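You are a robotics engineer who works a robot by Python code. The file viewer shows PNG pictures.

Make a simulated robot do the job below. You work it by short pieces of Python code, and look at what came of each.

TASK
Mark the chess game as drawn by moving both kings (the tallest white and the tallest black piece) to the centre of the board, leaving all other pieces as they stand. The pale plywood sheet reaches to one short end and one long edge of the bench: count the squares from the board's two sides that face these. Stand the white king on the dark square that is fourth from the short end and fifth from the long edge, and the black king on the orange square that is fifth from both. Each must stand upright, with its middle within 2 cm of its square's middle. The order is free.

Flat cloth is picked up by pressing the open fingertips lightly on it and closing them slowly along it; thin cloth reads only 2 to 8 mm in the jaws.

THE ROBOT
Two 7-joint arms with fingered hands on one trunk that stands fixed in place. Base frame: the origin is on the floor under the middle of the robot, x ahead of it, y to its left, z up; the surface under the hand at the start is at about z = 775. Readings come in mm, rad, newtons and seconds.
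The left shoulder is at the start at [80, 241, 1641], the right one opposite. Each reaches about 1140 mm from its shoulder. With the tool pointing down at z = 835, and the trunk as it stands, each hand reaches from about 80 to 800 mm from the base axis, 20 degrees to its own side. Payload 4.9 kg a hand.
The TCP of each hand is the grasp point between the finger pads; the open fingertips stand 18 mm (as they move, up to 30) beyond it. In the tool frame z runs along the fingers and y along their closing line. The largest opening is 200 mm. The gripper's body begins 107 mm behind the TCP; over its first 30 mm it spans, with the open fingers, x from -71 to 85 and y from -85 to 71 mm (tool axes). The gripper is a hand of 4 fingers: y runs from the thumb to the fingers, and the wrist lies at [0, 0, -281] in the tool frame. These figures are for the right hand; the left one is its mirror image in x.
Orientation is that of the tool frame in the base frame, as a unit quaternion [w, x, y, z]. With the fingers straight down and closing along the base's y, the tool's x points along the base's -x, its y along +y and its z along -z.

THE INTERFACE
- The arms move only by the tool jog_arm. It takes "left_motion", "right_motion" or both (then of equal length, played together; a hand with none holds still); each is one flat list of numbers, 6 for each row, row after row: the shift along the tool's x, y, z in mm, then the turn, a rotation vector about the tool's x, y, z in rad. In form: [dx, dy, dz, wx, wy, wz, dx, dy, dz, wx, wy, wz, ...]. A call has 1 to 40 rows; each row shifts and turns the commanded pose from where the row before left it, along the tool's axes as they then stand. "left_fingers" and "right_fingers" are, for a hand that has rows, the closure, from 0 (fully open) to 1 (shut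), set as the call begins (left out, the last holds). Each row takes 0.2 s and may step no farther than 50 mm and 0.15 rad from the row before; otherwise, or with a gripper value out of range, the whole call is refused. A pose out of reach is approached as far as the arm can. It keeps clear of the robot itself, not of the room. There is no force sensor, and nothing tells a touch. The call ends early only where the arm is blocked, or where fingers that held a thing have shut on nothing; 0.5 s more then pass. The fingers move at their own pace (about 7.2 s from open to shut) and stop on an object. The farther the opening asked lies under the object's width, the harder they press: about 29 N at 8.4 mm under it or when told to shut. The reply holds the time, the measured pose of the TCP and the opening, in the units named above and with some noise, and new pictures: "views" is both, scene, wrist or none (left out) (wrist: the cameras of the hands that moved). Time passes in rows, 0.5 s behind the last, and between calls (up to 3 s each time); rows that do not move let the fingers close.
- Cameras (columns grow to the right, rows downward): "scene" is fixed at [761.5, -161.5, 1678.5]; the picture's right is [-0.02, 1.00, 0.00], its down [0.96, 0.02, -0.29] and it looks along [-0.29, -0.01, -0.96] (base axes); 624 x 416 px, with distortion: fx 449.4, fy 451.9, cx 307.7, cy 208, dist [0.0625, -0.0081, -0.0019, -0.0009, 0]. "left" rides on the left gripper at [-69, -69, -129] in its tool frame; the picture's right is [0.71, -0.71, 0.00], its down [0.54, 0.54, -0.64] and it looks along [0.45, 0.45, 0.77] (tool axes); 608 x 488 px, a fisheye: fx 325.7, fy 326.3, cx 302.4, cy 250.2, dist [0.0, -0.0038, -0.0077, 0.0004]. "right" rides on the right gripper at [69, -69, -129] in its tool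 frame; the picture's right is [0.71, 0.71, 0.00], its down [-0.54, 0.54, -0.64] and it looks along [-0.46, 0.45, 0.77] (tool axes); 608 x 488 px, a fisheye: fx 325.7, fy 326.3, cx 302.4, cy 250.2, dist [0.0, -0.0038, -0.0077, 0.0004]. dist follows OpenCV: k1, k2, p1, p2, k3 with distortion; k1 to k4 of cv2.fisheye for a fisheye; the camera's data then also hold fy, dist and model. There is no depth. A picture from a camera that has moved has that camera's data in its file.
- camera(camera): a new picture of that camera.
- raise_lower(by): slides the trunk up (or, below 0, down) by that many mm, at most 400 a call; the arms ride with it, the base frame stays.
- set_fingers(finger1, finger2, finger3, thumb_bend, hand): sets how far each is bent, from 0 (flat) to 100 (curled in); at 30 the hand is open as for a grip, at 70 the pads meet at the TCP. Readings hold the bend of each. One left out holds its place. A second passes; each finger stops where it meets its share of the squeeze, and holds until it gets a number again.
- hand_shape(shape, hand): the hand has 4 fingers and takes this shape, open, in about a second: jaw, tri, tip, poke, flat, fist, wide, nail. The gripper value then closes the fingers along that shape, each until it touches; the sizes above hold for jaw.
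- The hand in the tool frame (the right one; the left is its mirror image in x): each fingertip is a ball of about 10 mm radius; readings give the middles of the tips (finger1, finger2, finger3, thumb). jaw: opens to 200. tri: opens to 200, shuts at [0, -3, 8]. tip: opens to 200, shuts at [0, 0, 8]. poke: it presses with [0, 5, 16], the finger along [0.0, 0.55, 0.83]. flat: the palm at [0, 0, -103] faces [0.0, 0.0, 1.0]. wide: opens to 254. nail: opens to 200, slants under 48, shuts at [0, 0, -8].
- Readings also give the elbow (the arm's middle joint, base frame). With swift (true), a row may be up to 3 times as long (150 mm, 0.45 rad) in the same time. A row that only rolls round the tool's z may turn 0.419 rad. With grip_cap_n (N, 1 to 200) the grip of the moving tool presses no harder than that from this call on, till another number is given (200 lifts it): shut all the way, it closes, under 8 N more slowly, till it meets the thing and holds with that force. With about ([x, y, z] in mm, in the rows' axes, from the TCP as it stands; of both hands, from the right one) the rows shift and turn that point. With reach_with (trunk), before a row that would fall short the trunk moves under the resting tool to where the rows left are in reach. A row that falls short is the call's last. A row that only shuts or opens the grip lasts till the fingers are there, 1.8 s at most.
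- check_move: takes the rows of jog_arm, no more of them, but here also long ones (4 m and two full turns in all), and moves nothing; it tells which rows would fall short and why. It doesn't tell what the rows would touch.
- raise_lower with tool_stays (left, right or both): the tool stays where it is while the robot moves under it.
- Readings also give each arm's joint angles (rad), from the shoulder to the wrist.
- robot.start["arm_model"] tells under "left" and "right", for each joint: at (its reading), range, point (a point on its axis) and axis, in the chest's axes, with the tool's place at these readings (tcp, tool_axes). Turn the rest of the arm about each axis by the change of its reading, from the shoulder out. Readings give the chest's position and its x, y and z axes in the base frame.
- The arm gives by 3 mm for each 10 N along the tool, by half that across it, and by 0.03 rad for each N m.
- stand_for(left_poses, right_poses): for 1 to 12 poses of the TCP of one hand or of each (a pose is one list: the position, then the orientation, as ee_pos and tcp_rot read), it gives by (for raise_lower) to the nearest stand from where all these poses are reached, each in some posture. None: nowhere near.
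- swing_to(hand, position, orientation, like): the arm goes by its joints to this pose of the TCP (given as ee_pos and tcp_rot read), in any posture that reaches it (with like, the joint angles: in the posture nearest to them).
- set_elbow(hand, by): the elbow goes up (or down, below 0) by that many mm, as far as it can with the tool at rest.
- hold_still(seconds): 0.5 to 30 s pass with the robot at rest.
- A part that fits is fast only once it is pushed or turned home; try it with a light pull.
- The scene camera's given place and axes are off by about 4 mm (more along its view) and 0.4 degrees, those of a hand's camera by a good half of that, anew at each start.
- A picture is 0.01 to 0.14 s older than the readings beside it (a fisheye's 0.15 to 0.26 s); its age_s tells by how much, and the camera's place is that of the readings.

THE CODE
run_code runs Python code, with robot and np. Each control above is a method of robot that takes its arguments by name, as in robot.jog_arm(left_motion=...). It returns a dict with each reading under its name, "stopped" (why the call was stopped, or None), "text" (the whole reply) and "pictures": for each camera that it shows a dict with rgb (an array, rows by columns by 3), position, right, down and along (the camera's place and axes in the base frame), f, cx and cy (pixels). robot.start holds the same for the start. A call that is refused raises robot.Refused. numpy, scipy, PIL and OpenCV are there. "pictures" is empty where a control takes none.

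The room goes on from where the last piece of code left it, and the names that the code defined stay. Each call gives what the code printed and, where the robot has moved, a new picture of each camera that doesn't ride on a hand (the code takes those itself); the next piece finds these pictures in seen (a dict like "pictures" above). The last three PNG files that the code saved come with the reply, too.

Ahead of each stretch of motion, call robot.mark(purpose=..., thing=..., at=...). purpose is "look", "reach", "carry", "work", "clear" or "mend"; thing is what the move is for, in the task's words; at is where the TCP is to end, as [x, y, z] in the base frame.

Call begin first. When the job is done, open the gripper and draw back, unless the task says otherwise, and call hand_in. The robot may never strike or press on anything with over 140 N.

Request:
begin()

```text
The code runs in /workdir/runs/start0.
time_s: 0.0
left_ee_pos: [577.8, 104.6, 1057.9]
left_tcp_rot: [-0.002, 0.001, 1.0, 0.0]
left_width: 200.0
left_shape: jaw
left_bend: [30.0, 30.0, 30.0, 30.0]
left_fingertips: [[-109.9, -0.6, 8.8], [0.3, 110.2, 7.8], [110.0, 0.7, 8.2], [0.6, -109.6, 8.0]]
left_joint angles: [-0.225, 0.176, -0.049, 1.819, 0.009, -1.993, 1.847]
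left_elbow: [195.8, 213.4, 1209.0]
right_ee_pos: [491.2, -468.4, 1013.6]
right_tcp_rot: [-0.001, 0.001, 1.0, 0.001]
right_width: 199.6
right_shape: jaw
right_bend: [30.0, 30.0, 30.0, 30.0]
right_fingertips: [[108.4, 0.5, 7.9], [0.0, 108.5, 8.7], [-108.3, 0.0, 7.8], [-0.4, -110.2, 8.3]]
right_joint angles: [0.679, 0.049, -0.182, 1.868, 0.01, -1.913, -2.066]
right_elbow: [132.2, -275.2, 1197.6]
trunk travel left (down, up): [-659.0, 181.0]
chest position: [4.8, -1.2, 1640.1]
chest axes: [[1.0, -0.0002, -0.003], [0.0002, 1.0, 0.001], [0.003, -0.001, 1.0]]
at 0 s; pictures: scene
```

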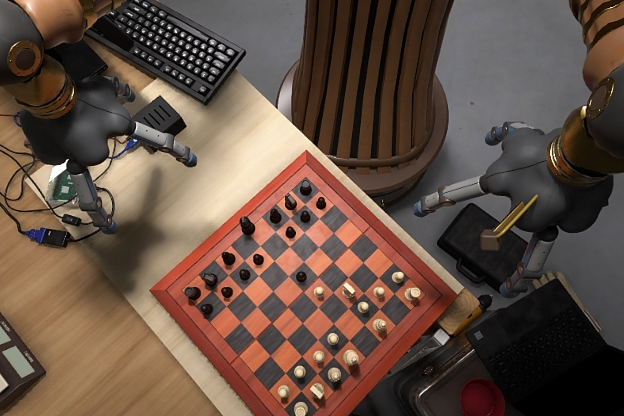

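```python
import cv2, json
from PIL import Image
print({k:v for k,v in robot.start.items() if k not in('pictures','text')})
P={}
for c in ['scene','left','right']:
    r=robot.camera(camera=c)
    p=r['pictures'][c]; P[c]=p
    print(c,{k:v for k,v in p.items() if k!='rgb'})
im=Image.fromarray(P['scene']['rgb']).crop((140,130,480,416)).resize((1360,1144),Image.LANCZOS); im.save('s.png')
Image.fromarray(P['left']['rgb']).resize((1216,976),Image.LANCZOS).save('l.png')
Image.fromarray(P['right']['rgb']).resize((1216,976),Image.LANCZOS).save('r.png')
```

```text
{'stopped': None, 'time_s': 0.0, 'left_ee_pos': [577.8, 104.6, 1057.9], 'left_tcp_rot': [-0.002, 0.001, 1.0, 0.0], 'left_width': 200.0, 'left_shape': 'jaw', 'left_bend': [30.0, 30.0, 30.0, 30.0], 'left_fingertips': [[-109.9, -0.6, 8.8], [0.3, 110.2, 7.8], [110.0, 0.7, 8.2], [0.6, -109.6, 8.0]], 'left_joint angles': [-0.225, 0.176, -0.049, 1.819, 0.009, -1.993, 1.847], 'left_elbow': [195.8, 213.4, 1209.0], 'right_ee_pos': [491.2, -468.4, 1013.6], 'right_tcp_rot': [-0.001, 0.001, 1.0, 0.001], 'right_width': 199.6, 'right_shape': 'jaw', 'right_bend': [30.0, 30.0, 30.0, 30.0], 'right_fingertips': [[108.4, 0.5, 7.9], [0.0, 108.5, 8.7], [-108.3, 0.0, 7.8], [-0.4, -110.2, 8.3]], 'right_joint angles': [0.679, 0.049, -0.182, 1.868, 0.01, -1.913, -2.066], 'right_elbow': [132.2, -275.2, 1197.6], 'trunk travel left (down, up)': [-659.0, 181.0], 'chest position': [4.8, -1.2, 1640.1], 'chest axes': [[1.0, -0.0002, -0.003], [0.0002, 1.0, 0.001], [0.003, -0.001, 1.0]], 'arm_model': {'left': {'at': [-0.2248, 0.1768, -0.04869, 1.81793, 0.00873, -1.99247, 1.84691], 'range': [[-1.8675, 1.8675], [-1.15192, 2.16421], [-2.56563, 2.56563], [0.03491, 2.56563], [-2.86234, 2.86234], [-2.00713, 2.00713], [-3.00197, 3.00197]], 'point': [[74.7,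 242.7, 110.4], [75.0, 242.6, 0.1], [98.4, 237.2, -131.9], [192.2, 213.6, -432.4], [324.5, 176.4, -415.4], [570.3, 106.6, -299.2], [570.6, 106.6, -369.2]], 'axis': [[-0.003, 0.001, 1.0], [-0.2229, -0.9748, 0.0003], [-0.1744, 0.0402, 0.9839], [-0.2694, -0.963, -0.0084], [-0.8757, 0.2486, -0.414], [-0.2729, -0.962, -0.0004], [-0.0051, 0.001, 1.0]], 'slides': [False, False, False, False, False, False, False], 'tcp': [571.7, 106.4, -579.9], 'tool_axes': [[-1.0, 0.0004, -0.0051], [0.0004, 1.0, -0.001], [0.0051, -0.001, -1.0]]}, 'right': {'at': [0.67928, 0.04835, -0.18099, 1.8668, 0.0103, -1.91253, -2.0656], 'range': [[-1.8675, 1.8675], [-1.15192, 2.16421], [-2.56563, 2.56563], [0.03491, 2.56563], [-2.86234, 2.86234], [-2.00713, 2.00713], [-3.00197, 3.00197]], 'point': [[74.7, -239.2, 110.9], [75.0, -239.3, 0.6], [80.5, -243.5, -133.4], [129.5, -273.1, -443.9], [251.0, -339.2, -438.0], [483.2, -464.7, -342.6], [483.6, -464.8, -412.6]], 'axis': [[0.003, -0.001, -1.0], [-0.6282, -0.778, -0.0011], [0.0406, -0.0313, -0.9987], [-0.4781, -0.8782, 0.0081], [0.8274, -0.4473, 0.3397], [-0.4751, -0.8799, -0.0015], [0.005, -0.0009, -1.0]], 'slides': [False, False, False, False, False, False, False], 'tcp': [484.6, -465.0, -623.3], 'tool_axes': [[-1.0, 0.0003, -0.005], [0.0003, 1.0, -0.0009], [0.005, -0.0009, -1.0]]}}}
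scene {'position': array([ 761.5, -161.5, 1678.5]), 'right': array([-0.0204,  0.9998,  0.    ]), 'down': array([ 0.9581,  0.0195, -0.2859]), 'along': array([-0.2858, -0.0058, -0.9583]), 'f': 449.4, 'cx': 307.7, 'cy': 208.0, 'fy': 451.9, 'dist': array([ 0.0625, -0.0081, -0.0019, -0.0009,  0.    ]), 'model': 'radial', 'age_s': 0.052}
left {'position': array([ 647.4,   35. , 1187.3]), 'right': array([-7.074e-01, -7.068e-01, -4.000e-04]), 'down': array([-0.5405,  0.5407,  0.6446]), 'along': array([-0.4554,  0.4562, -0.7645]), 'f': 325.7, 'cx': 302.4, 'cy': 250.2, 'fy': 326.3, 'dist': array([ 0.    , -0.0038, -0.0077,  0.0004]), 'model': 'fisheye', 'age_s': 0.218}
right {'position': array([ 420. , -537.3, 1143.2]), 'right': array([-7.065e-01,  7.078e-01,  7.000e-04]), 'down': array([0.5422, 0.5406, 0.6432]), 'along': array([ 0.4548,  0.4548, -0.7657]), 'f': 325.7, 'cx': 302.4, 'cy': 250.2, 'fy': 326.3, 'dist': array([ 0.    , -0.0038, -0.0077,  0.0004]), 'model': 'fisheye', 'age_s': 0.205}
at 0 s; pictures: s.png, l.png, r.png
```

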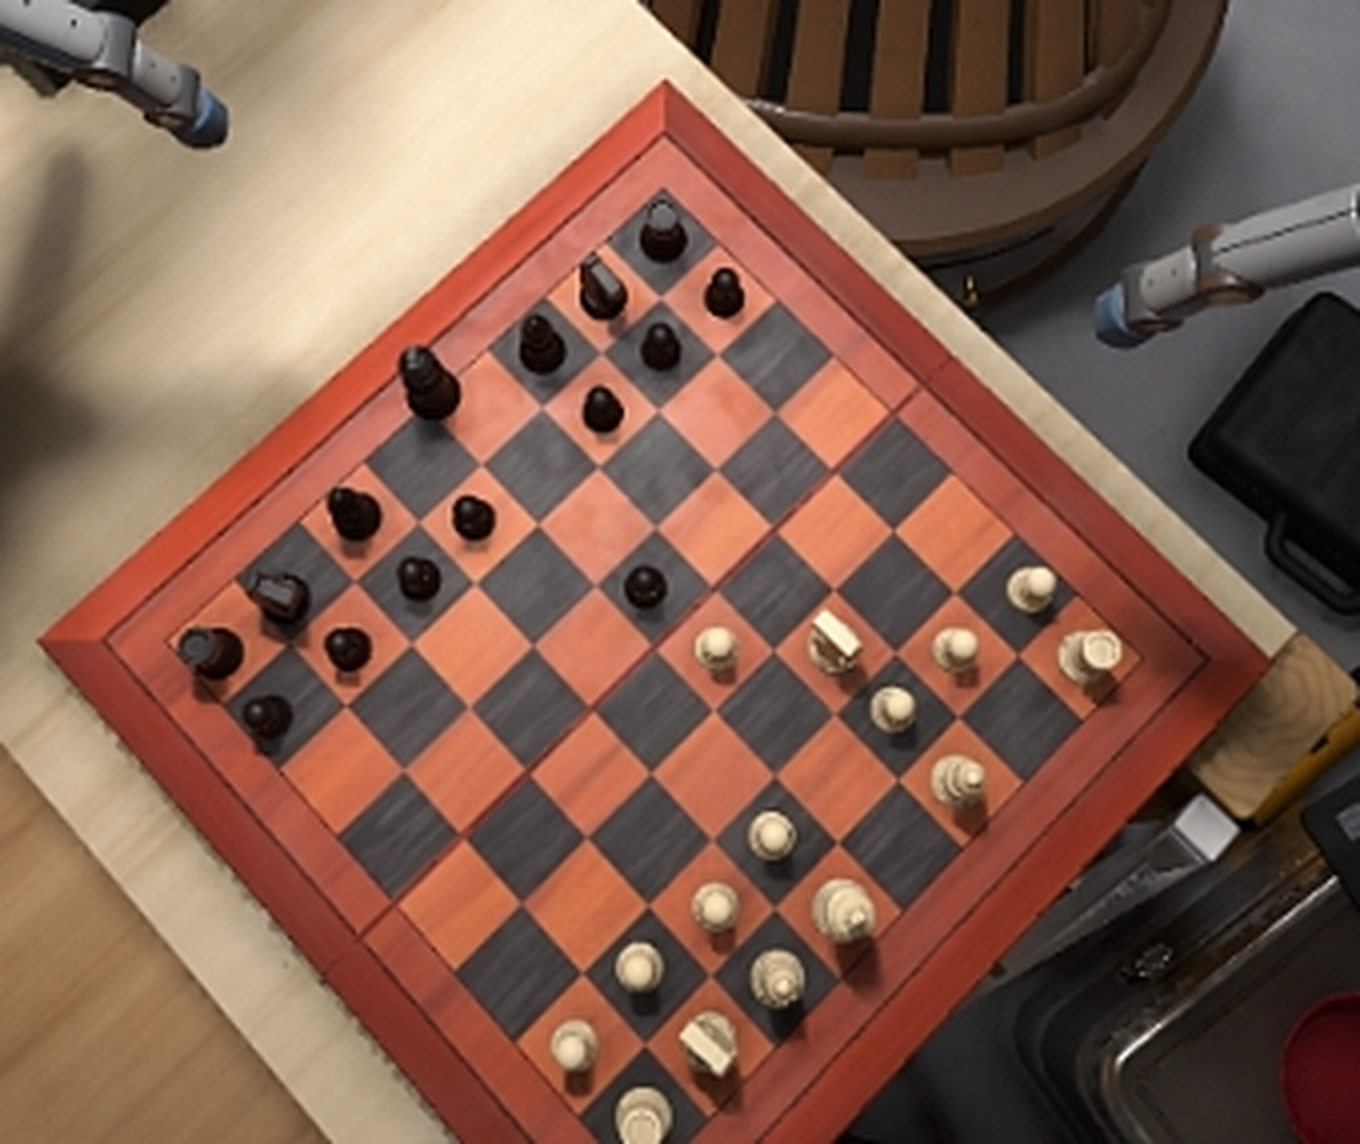

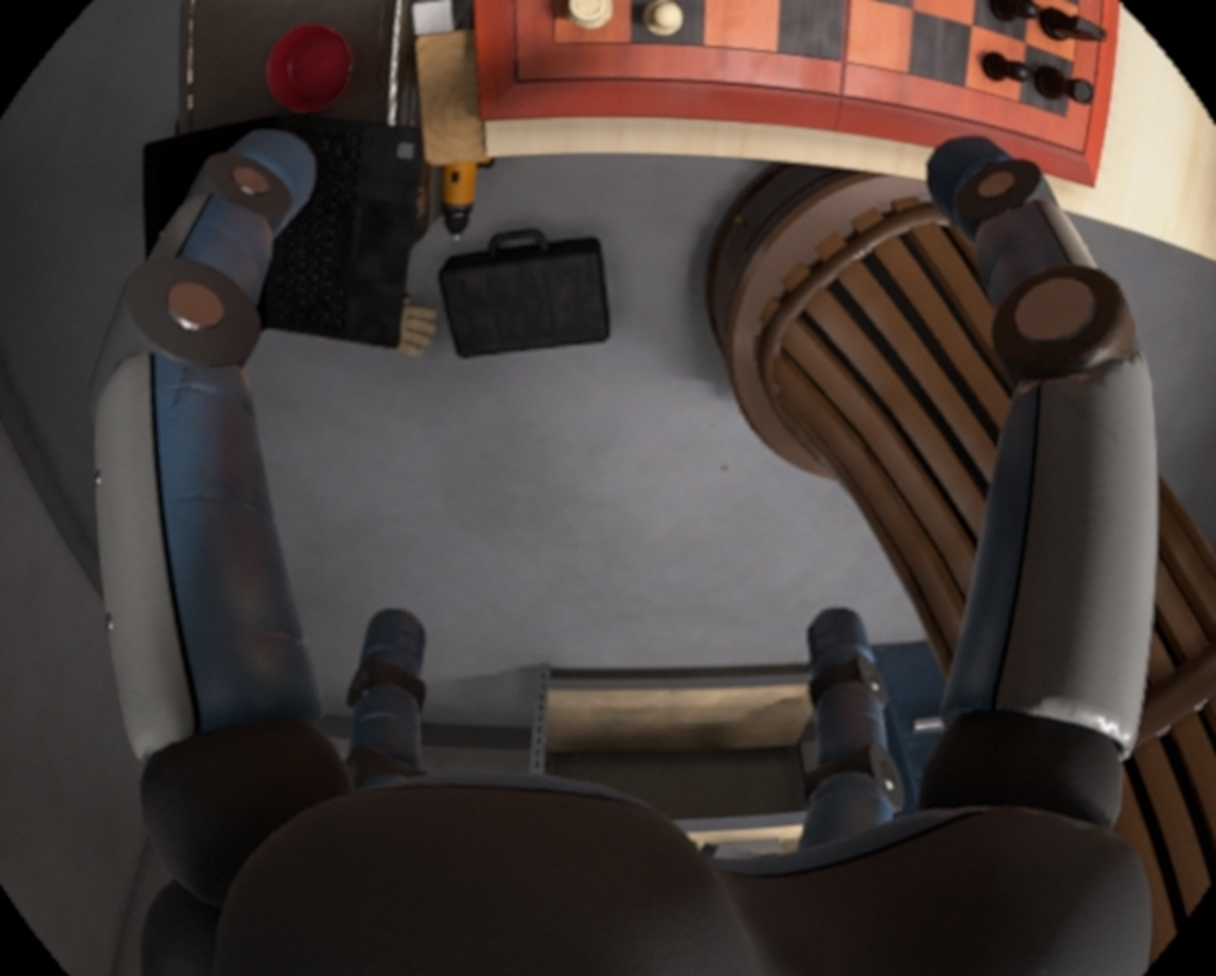

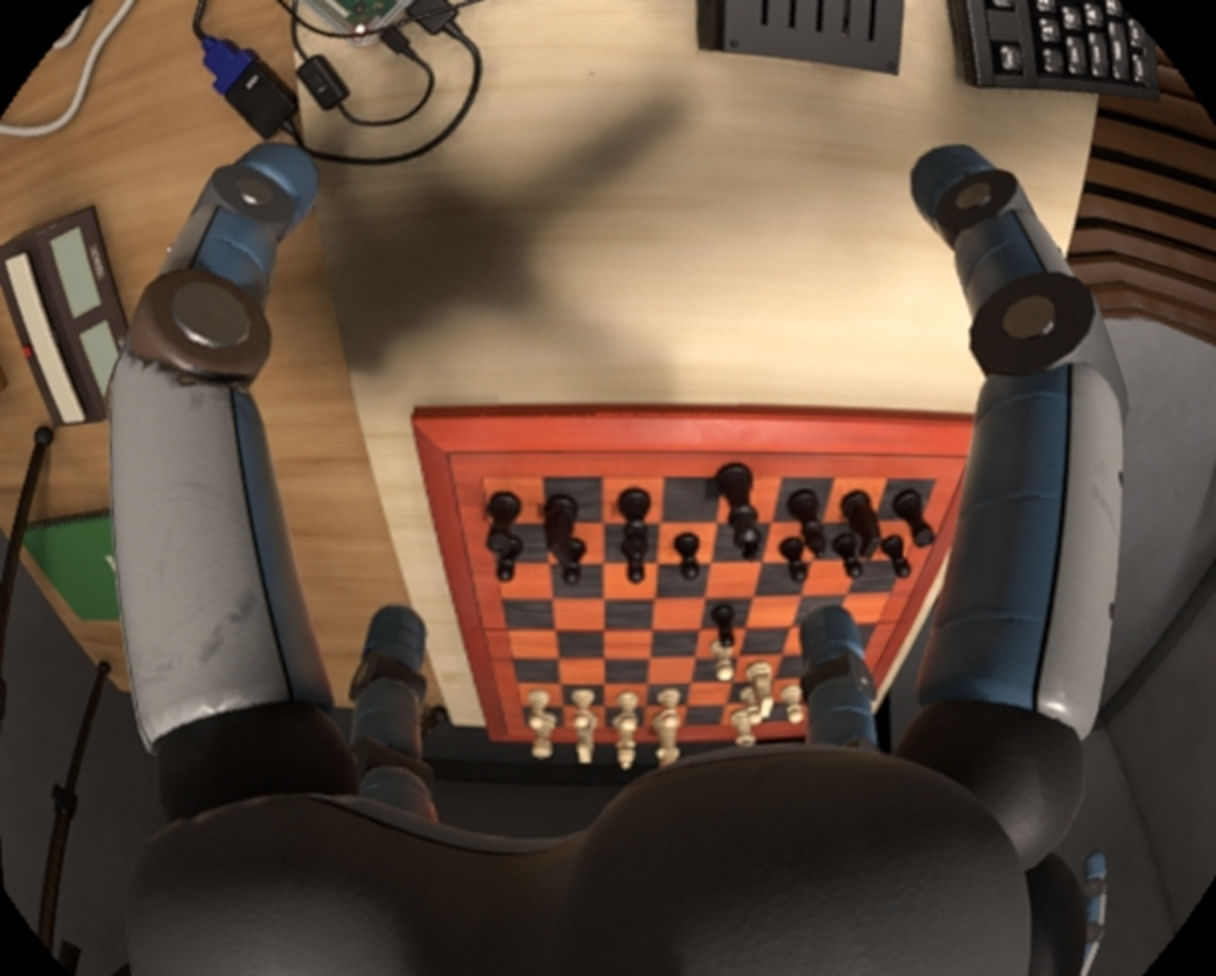

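```python
from scipy.spatial.transform import Rotation as Rot
from scipy.optimize import least_squares
def KD(p):
    return np.array([[p['f'],0,p['cx']],[0,p['fy'],p['cy']],[0,0,1.]]),np.array(p['dist'],float)
def RM(p): return np.array([p['right'],p['down'],p['along']],float)
def proj(p,X):
    X=np.atleast_2d(np.array(X,float)); Xc=(X-p['position'])@RM(p).T
    K,D=KD(p)
    if p['model']=='fisheye':
        return cv2.fisheye.projectPoints(Xc.reshape(-1,1,3),np.zeros(3),np.zeros(3),K,D)[0].reshape(-1,2)
    return cv2.projectPoints(Xc,np.zeros(3),np.zeros(3),K,D)[0].reshape(-1,2)
def rays(p,uv):
    uv=np.array(uv,float).reshape(-1,1,2); K,D=KD(p)
    n=(cv2.fisheye.undistortPoints(uv,K,D) if p['model']=='fisheye' else cv2.undistortPoints(uv,K,D)).reshape(-1,2)
    d=np.c_[n,np.ones(len(n))]@RM(p); return d/np.linalg.norm(d,axis=1)[:,None]
def onz(p,uv,z):
    d=rays(p,uv); return p['position']+d*((z-p['position'][2])/d[:,2])[:,None]
def tri(obs):
    A=np.zeros((3,3));b=np.zeros(3)
    for p,uv in obs:
        d=rays(p,uv)[0];M=np.eye(3)-np.outer(d,d);A+=M;b+=M@p['position']
    X=np.linalg.solve(A,b); return X,[np.round(proj(p,X)[0]-uv,1) for p,uv in obs]
def crop(p,box,s,name,gamma=1,pts=None):
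    a=p['rgb'] if isinstance(p,dict) else p
    a=(255*(np.clip(a,0,255)/255.)**gamma).astype(np.uint8)
    im=np.array(Image.fromarray(a).crop(box).resize(((box[2]-box[0])*s,(box[3]-box[1])*s),Image.BICUBIC))
    if pts is not None:
        for u,v in pts: cv2.circle(im,(int(round((u+.5-box[0])*s)),int(round((v+.5-box[1])*s))),2,(0,255,0),-1)
    if name: Image.fromarray(im).save(name)
    return im
def avg(c,n=8):
    ps=[robot.camera(camera=c)['pictures'][c] for i in range(n)]
    p=dict(ps[-1]); p['rgb']=np.mean([q['rgb'] for q in ps],0).astype(np.uint8)
    for k in('position','right','down','along'): p[k]=np.mean([q[k] for q in ps],0)
    return p
S0=avg('scene');R0=avg('right');L0=avg('left')
# grid: i from the white (short) end 0..8, j from the long edge 0..8
def c4(x,y): return [140+x/4-.5,130+y/4-.5]
src=np.array([[8,0],[0,0],[8,8],[1,7]],float); dst=np.array([c4(665,190),c4(1139,658),c4(165,641),c4(645,1044)])
def grid(p,src,dst,z,win=3):
    W=onz(p,dst,z)[:,:2]
    H,_=cv2.findHomography(src,W)
    ij=np.array([[i,j] for i in range(1,8) for j in range(1,8)],float)
    Wg=cv2.perspectiveTransform(ij[None],H)[0]
    uv=proj(p,np.c_[Wg,np.full(len(Wg),z)])
    g=p['rgb'][:,:,0].astype(np.float32)
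    ok=(uv[:,1]>5)&(uv[:,1]<g.shape[0]-5)
    ij=ij[ok];uv=uv[ok]
    uv2=cv2.cornerSubPix(g,uv.astype(np.float32).reshape(-1,1,2).copy(),(win,win),(-1,-1),(3,50,.001)).reshape(-1,2)
    return ij,uv,uv2
ijS,u0,uS=grid(S0,src,dst,800)
crop(S0,(140,130,480,416),4,'s.png',pts=uS)
srcR=np.array([[8,8],[8,0],[4,8],[3,4]],float);dstR=np.array([[484,477],[934,479],[507,629],[699,657]])/2-.25
ijR,u0R,uR=grid(R0,srcR,dstR,800)
crop(R0,(190,190,500,400),4,'r.png',pts=uR)
for k in range(49):
    X,e=tri([(S0,uS[k]),(R0,uR[k])]); print(ijS[k],X.round(1),e)
```

```text
[1. 1.] [665.3   4.3 797.2] [array([ 0.4, -0.6]), array([-0.6,  0. ])]
[1. 2.] [694.6 -24.7 795.3] [array([ 0.5, -0.7]), array([-0.8,  0. ])]
[1. 3.] [724.6 -54.6 797.7] [array([ 0.4, -0.5]), array([-0.5,  0. ])]
[1. 4.] [755.9 -85.  795.6] [array([-0.6,  0.7]), array([ 0.9, -0. ])]
[1. 5.] [ 785.2 -114.4  795.5] [array([-0.6,  0.8]), array([ 0.9, -0. ])]
[1. 6.] [ 814.3 -143.5  795.2] [array([-0.4,  0.5]), array([ 0.6, -0. ])]
[1. 7.] [ 843.6 -172.9  795.7] [array([-0.4,  0.4]), array([ 0.5, -0. ])]
[2. 1.] [636.2 -25.4 796.8] [array([ 0.2, -0.3]), array([-0.4,  0. ])]
[2. 2.] [665.9 -54.9 797. ] [array([ 0.3, -0.4]), array([-0.5,  0. ])]
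[2. 3.] [695.5 -84.3 797.1] [array([ 0.3, -0.4]), array([-0.5,  0. ])]
[2. 4.] [ 726.4 -114.6  796.2] [array([-0.6,  0.8]), array([ 1., -0.])]
[2. 5.] [ 755.4 -144.   796.4] [array([-0.5,  0.6]), array([ 0.8, -0. ])]
[2. 6.] [ 784.9 -173.1  796.5] [array([-0.5,  0.5]), array([ 0.7, -0. ])]
[2. 7.] [ 813.9 -202.2  796.4] [array([-0.3,  0.4]), array([ 0.5, -0. ])]
[3. 1.] [607.4 -55.3 796.5] [array([ 0.1, -0.2]), array([-0.2, -0. ])]
[3. 2.] [638.8 -85.8 797. ] [array([-0.6,  0.9]), array([ 1.2, -0.1])]
[3. 3.] [ 666.5 -113.9  796.8] [array([ 0.2, -0.3]), array([-0.4,  0. ])]
[3. 4.] [ 697.1 -144.   796.9] [array([-0.6,  0.8]), array([ 1.1, -0.1])]
[3. 5.] [ 726.4 -173.4  797. ] [array([-0.5,  0.6]), array([ 0.9, -0. ])]
[3. 6.] [ 755.2 -202.4  796.9] [array([-0.4,  0.5]), array([ 0.6, -0. ])]
[3. 7.] [ 784.5 -231.6  797. ] [array([-0.2,  0.3]), array([ 0.4, -0. ])]
[4. 1.] [578.4 -85.  796.6] [array([-0. ,  0.1]), array([ 0.2, -0. ])]
[4. 2.] [ 608.8 -114.8  794.5] [array([-0.4,  0.7]), array([ 0.9, -0.1])]
[4. 3.] [ 639.  -145.5  797.2] [array([-0.6,  0.9]), array([ 1.2, -0.1])]
[4. 4.] [ 668.1 -173.6  797.5] [array([-0.5,  0.7]), array([ 1. , -0.1])]
[4. 5.] [ 696.9 -202.6  797.6] [array([-0.5,  0.6]), array([ 0.8, -0. ])]
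[4. 6.] [ 726.4 -231.4  797.2] [array([-0.4,  0.5]), array([ 0.7, -0. ])]
[4. 7.] [ 755.6 -260.6  797. ] [array([-0.4,  0.4]), array([ 0.6, -0. ])]
[5. 1.] [ 551.8 -115.1  797.9] [array([-0.6,  1.2]), array([ 1.6, -0.1])]
[5. 2.] [ 581.1 -145.   797.9] [array([-0.6,  1.1]), array([ 1.5, -0.1])]
[5. 3.] [ 610.6 -174.   797.7] [array([-0.6,  0.9]), array([ 1.3, -0.1])]
[5. 4.] [ 639.  -202.6  798.1] [array([-0.6,  0.8]), array([ 1.2, -0.1])]
[5. 5.] [ 668.1 -231.7  797.8] [array([-0.4,  0.5]), array([ 0.8, -0. ])]
[5. 6.] [ 697.2 -260.7  798.3] [array([-0.4,  0.4]), array([ 0.6, -0. ])]
[5. 7.] [ 726.5 -289.8  797.8] [array([-0.3,  0.3]), array([ 0.5, -0. ])]
[6. 1.] [ 521.4 -144.2  797.1] [array([-0.3,  0.6]), array([ 0.9, -0.1])]
[6. 2.] [ 550.9 -173.7  797.8] [array([-0.4,  0.7]), array([ 1. , -0.1])]
[6. 3.] [ 581.2 -203.2  798.3] [array([-0.7,  1. ]), array([ 1.5, -0.1])]
[6. 4.] [ 609.9 -231.9  798.8] [array([-0.6,  0.8]), array([ 1.3, -0.1])]
[6. 5.] [ 639.  -261.   799.2] [array([-0.5,  0.6]), array([ 1., -0.])]
[6. 6.] [ 668.  -290.   798.9] [array([-0.4,  0.4]), array([ 0.8, -0. ])]
[6. 7.] [ 696.9 -318.9  797. ] [array([-0.1,  0.1]), array([ 0.2, -0. ])]
[7. 1.] [ 492.5 -173.5  800.4] [array([-0.2,  0.4]), array([ 0.6, -0.1])]
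[7. 2.] [ 523.5 -203.4  799.2] [array([-0.7,  1.3]), array([ 2. , -0.1])]
[7. 3.] [ 551.7 -232.4  799.6] [array([-0.7,  1. ]), array([ 1.7, -0.1])]
[7. 4.] [ 580.7 -261.5  799.8] [array([-0.6,  0.8]), array([ 1.3, -0.1])]
[7. 5.] [ 610.1 -290.4  799.5] [array([-0.5,  0.6]), array([ 1.1, -0.1])]
[7. 6.] [ 638.8 -319.2  799.8] [array([-0.4,  0.4]), array([ 0.7, -0. ])]
[7. 7.] [ 668.9 -349.2  798.6] [array([-0.2,  0.2]), array([ 0.4, -0. ])]
at 0 s; pictures: s.png, r.png
```

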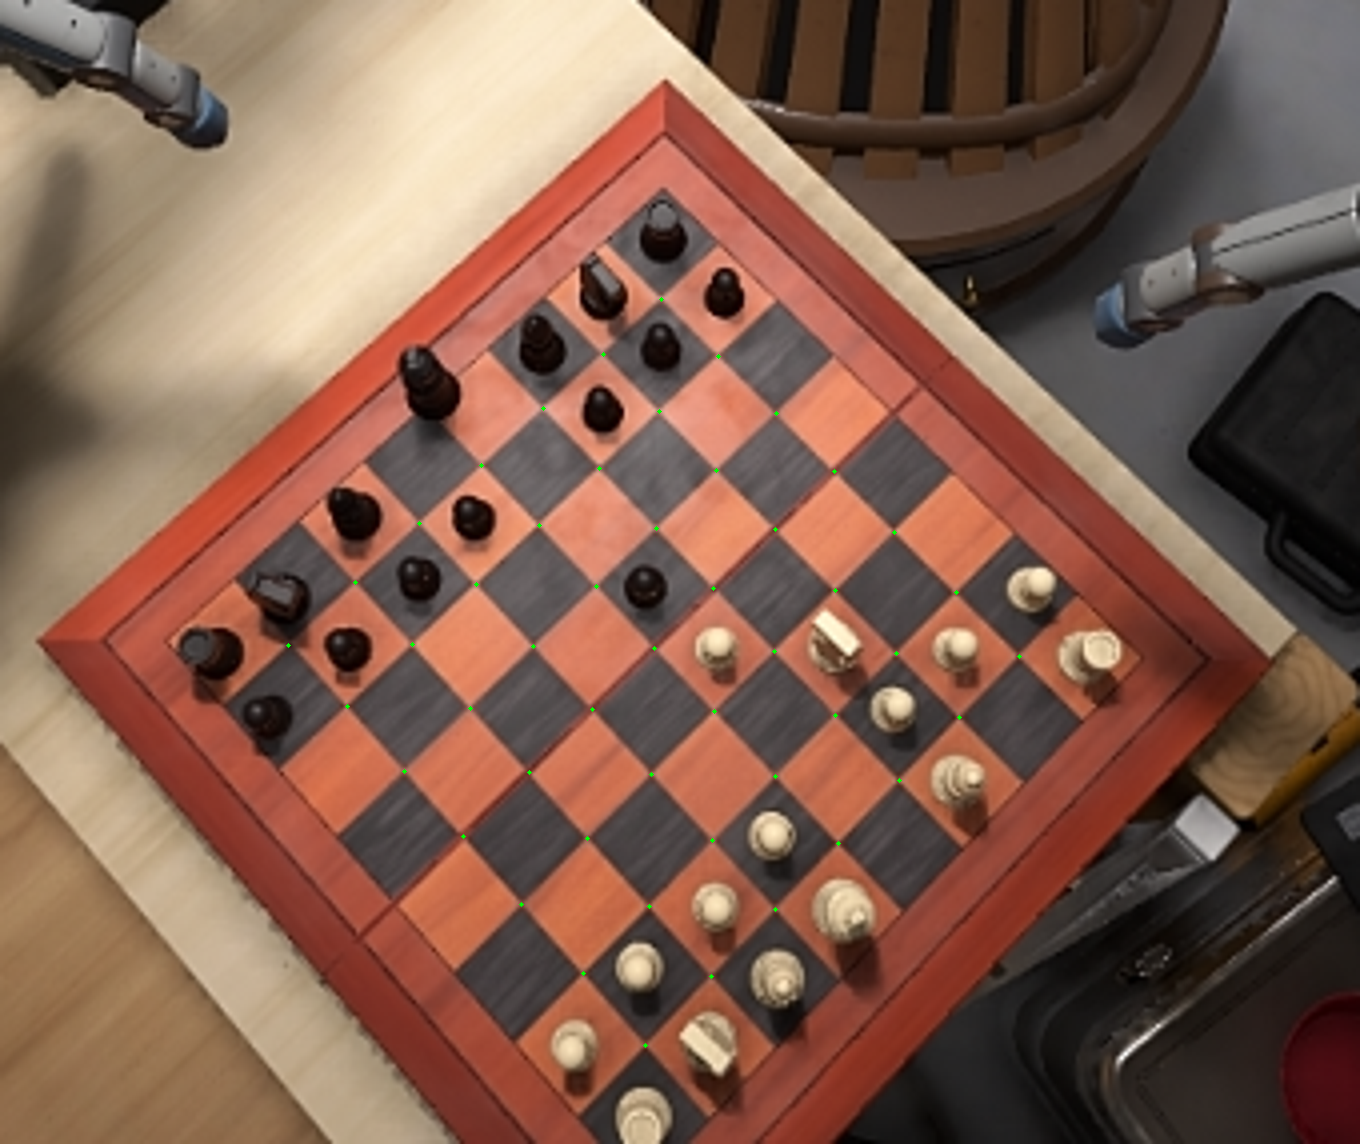

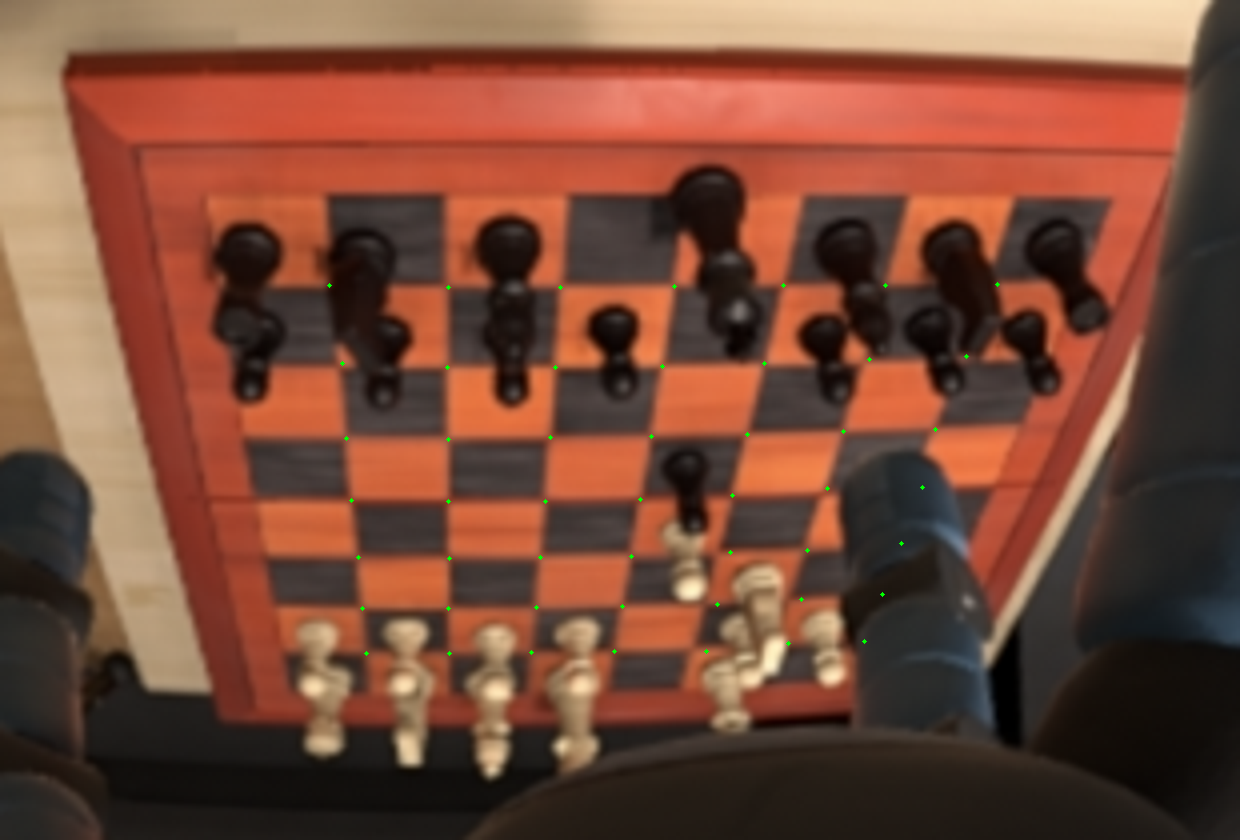

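```python
def corr(p,x):
    # x: shift (camera axes), turn (camera axes)
    q=dict(p); R=RM(p); U,_,Vt=np.linalg.svd(R); R=U@Vt
    q['position']=p['position']+x[:3]@R
    R2=Rot.from_rotvec(x[3:6]).as_matrix()@R
    q['right'],q['down'],q['along']=R2
    return q
def board(b,ij,h=0):
    ij=np.atleast_2d(np.array(ij,float))-4
    ei=np.array([np.cos(b[3]),np.sin(b[3])]); ej=np.array([-ei[1],ei[0]])
    xy=b[:2]+b[4]*(ij[:,:1]*ei+ij[:,1:]*ej)
    return np.c_[xy,np.full(len(xy),b[2]+h)]
def saddle(p,uv,sig=1.5,maxd=3):
    from scipy.ndimage import gaussian_filter,map_coordinates
    a=p['rgb'].astype(float); g=a[:,:,0]
    D={o:gaussian_filter(g,sig,order=o) for o in[(0,1),(1,0),(0,2),(2,0),(1,1)]}
    out=[];ok=[]
    for u in uv:
        x=np.array(u,float);good=True
        for it in range(10):
            f=lambda o:map_coordinates(D[o],[[x[1]],[x[0]]],order=1,mode='nearest')[0]
            H=np.array([[f((0,2)),f((1,1))],[f((1,1)),f((2,0))]])
            if np.linalg.det(H)>-1: good=False;break
            x-=np.clip(np.linalg.solve(H,[f((0,1)),f((1,0))]),-.7,.7)
        if good:
            t=np.linspace(0,2*np.pi,32,endpoint=False)
            ring=np.array([map_coordinates(a[:,:,c],[x[1]+4*np.sin(t),x[0]+4*np.cos(t)],order=1) for c in range(3)])
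            asym=np.abs(ring-np.roll(ring,16,1)).mean(1).max()/ (ring[0].std()+1e-6)
            good=asym<.45 and np.linalg.norm(x-u)<maxd and ring[0].std()>12
        out.append(x);ok.append(good)
    return np.array(out),np.array(ok)
IJ=np.array([[i,j] for i in range(1,8) for j in range(1,8)],float)
b0=np.array([668,-173.6,797.5,np.radians(-135),41.3])
OBS=[]
for nm,p in(('scene',S0),('right',R0),('left',L0)):
    u,ok=saddle(p,proj(p,board(b0,IJ)),maxd=4); print(nm,ok.sum())
    if ok.sum()>0: OBS.append((nm,p,IJ[ok],u[ok]))
idx={'scene':5,'right':11,'left':17}
def BA(OBS):
    def res(x):
        r=[]
        for k,(nm,p,ij,u) in enumerate(OBS):
            e=x[23+6*k:29+6*k]
            r.append(((proj(corr(p,x[idx[nm]:idx[nm]+6]+e),board(x[:5],ij))-u)/.2).ravel())
            r.append(e/np.array([.4]*3+[.001]*3)*(10 if nm=='scene' else 1))
        r.append(x[5:11]/np.array([3,3,5,.005,.005,.005]))
        r.append(x[11:17]/np.array([1.6,1.6,2.5,.003,.003,.003]));r.append(x[17:23]/np.array([1.6,1.6,2.5,.003,.003,.003]))
        return np.concatenate(r)
    s=least_squares(res,np.r_[b0,np.zeros(18+6*len(OBS))],loss='soft_l1',f_scale=2,x_scale='jac')
    sd=np.sqrt(np.diag(np.linalg.inv(s.jac.T@s.jac)))
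    print('board',s.x[:5].round(3),sd[:5].round(3),'rms',np.sqrt(np.mean(s.fun**2)));print(s.x[5:23].reshape(3,6).round(4))
    return s.x
X=BA(OBS);B=X[:5]
Sc=corr(S0,X[5:11]);Rc=corr(R0,X[11:17])
print('targets',board(B,[[3.5,4.5],[4.5,4.5]]), 'wk',board(B,[.5,4.5]))
a=crop(S0,(228,208,268,248),16,None,.5);b=crop(S0,(330,338,370,378),16,None,1.3)
c=crop(R0,(345,226,400,286),11,None,.5);d=crop(R0,(300,336,355,396),11,None,1)
Image.fromarray(np.hstack([a,b])).save('s.png');Image.fromarray(np.hstack([c,d])).save('r.png')
q=[0,0,1,0]
print(robot.stand_for(right_poses=[[545,-270,860]+q,[785,-85,855]+q,[785,-85,950]+q,[697,-173,855]+q])['text'])
print(robot.stand_for(left_poses=[[785,-85,855]+q,[785,-85,950]+q,[697,-173,855]+q])['text'])
```

```text
scene 48
right 37
left 0
board [ 672.481 -168.614  792.421   -2.355   41.438] [2.632e+00 3.052e+00 3.761e+00 3.000e-03 3.090e-01] rms 0.7442262653817432
[[ 5.3260e-01  3.0367e+00  3.3785e+00  4.4000e-03 -3.8000e-03 -7.0000e-04]
 [ 3.3940e-01 -9.3000e-02 -2.0460e+00 -2.0000e-04 -7.0000e-04  1.1000e-03]
 [-0.0000e+00  0.0000e+00 -0.0000e+00  0.0000e+00 -0.0000e+00 -0.0000e+00]]
targets [[ 701.78168148 -168.59321965  792.42097594]
 [ 672.50161785 -197.91533522  792.42097594]] wk [[789.62187239 -80.62687294 792.42097594]]
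by: -400.0
by: -400.0
at 0 s; pictures: scene, s.png, r.png
```

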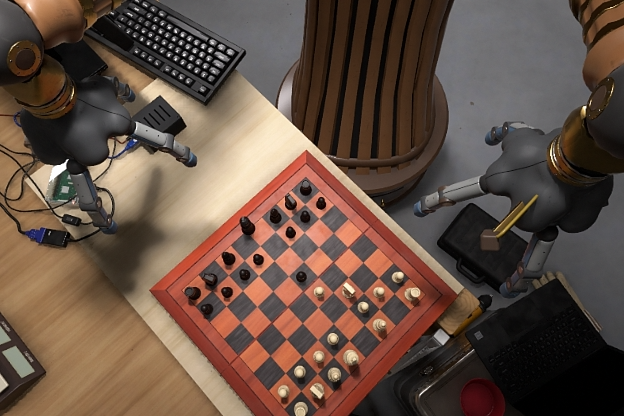

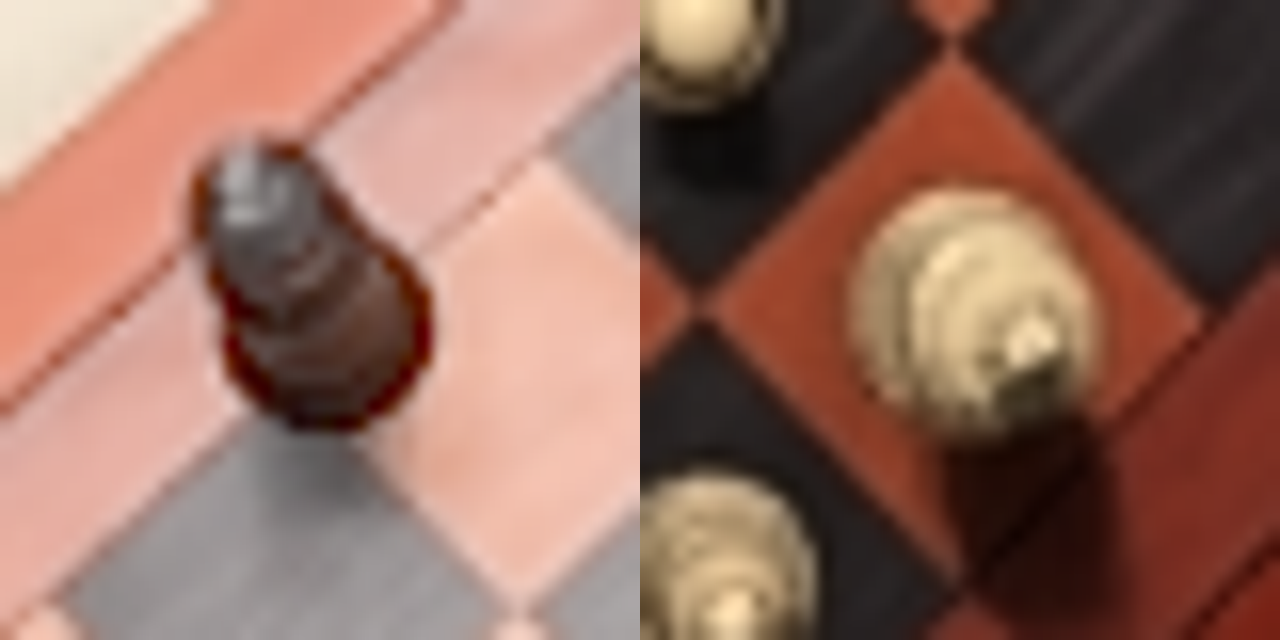

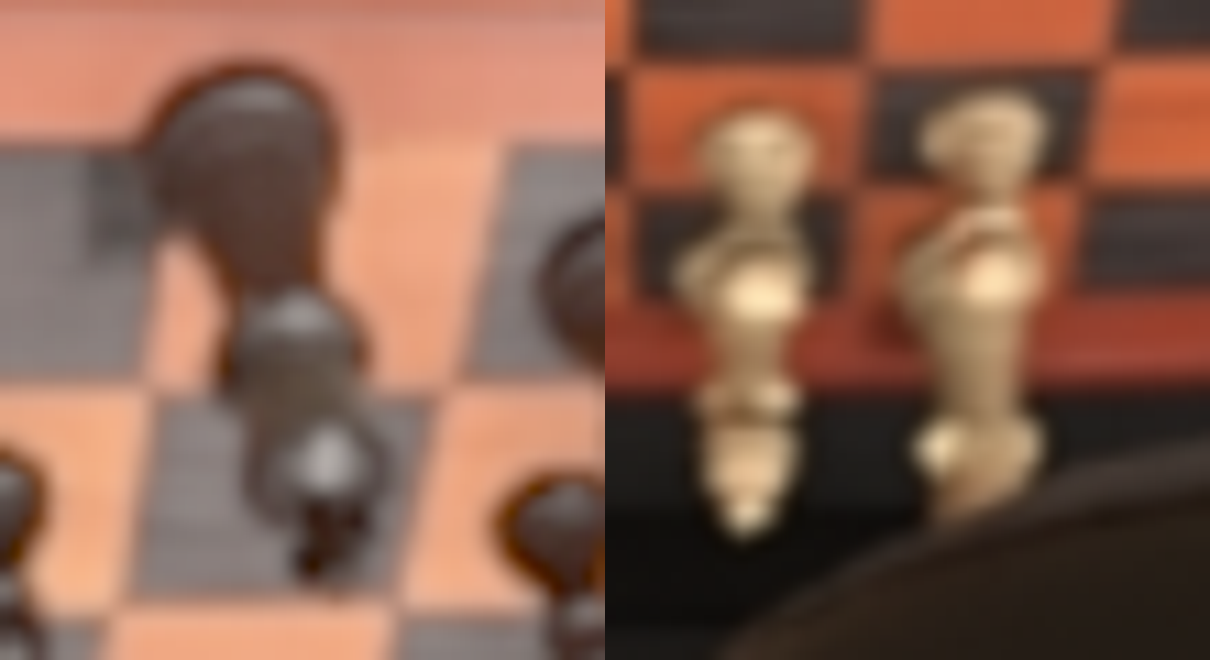

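```python
for hand in('right','left'):
  for nm,ps in dict(bk=[[550,-266,855]],bkup=[[550,-266,950]],wk=[[788,-82,855]],wkup=[[788,-82,920]],wt=[[700,-170,855]],wtup=[[700,-170,930]],bt=[[671,-199,855]],btup=[[671,-199,930]]).items():
    print(hand,nm,robot.stand_for(**{hand+'_poses':[p+q for p in ps]})['text'])
crop(L0,(230,0,570,110),4,'l.png',pts=proj(L0,board(B,[[i,j] for i in range(9) for j in range(2)])))
bt,e=tri([(Sc,np.array([228+240/16-.5,208+170/16-.5])),(Rc,np.array([345+330/11-.5,226+572/11-.5]))]);print(bt,e)
print(onz(Sc,[228+328/16-.5,208+330/16-.5],B[2]+3),onz(Rc,[345+245/11-.5,226+155/11-.5],B[2]+3))
print(onz(Sc,[330+(972-640)/16-.5,338+310/16-.5],B[2]+3),onz(Sc,[330+(1030-640)/16-.5,338+345/16-.5],bt[2]))
```

```text
right bk by: 0.0
right bkup by: 0.0
right wk by: -500.0
right wkup by: -400.0
right wt by: -200.0
right wtup by: -200.0
right bt by: -200.0
right btup by: -100.0
left bk by: -400.0
left bkup by: -300.0
left wk by: -400.0
left wkup by: -400.0
left wt by: -500.0
left wtup by: -400.0
left bt by: -500.0
left btup by: -400.0
[ 549.73397682 -282.93805892  870.68305475] [array([-0.2,  0.2]), array([ 0.5, -0. ])]
[[ 549.64769577 -281.79240654  795.42097594]] [[ 549.5739189  -281.07537345  795.42097594]]
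[[789.32767018 -78.60550702 795.42097594]] [[790.4372844  -79.5744076  870.68305475]]
at 0 s; pictures: scene, l.png
```

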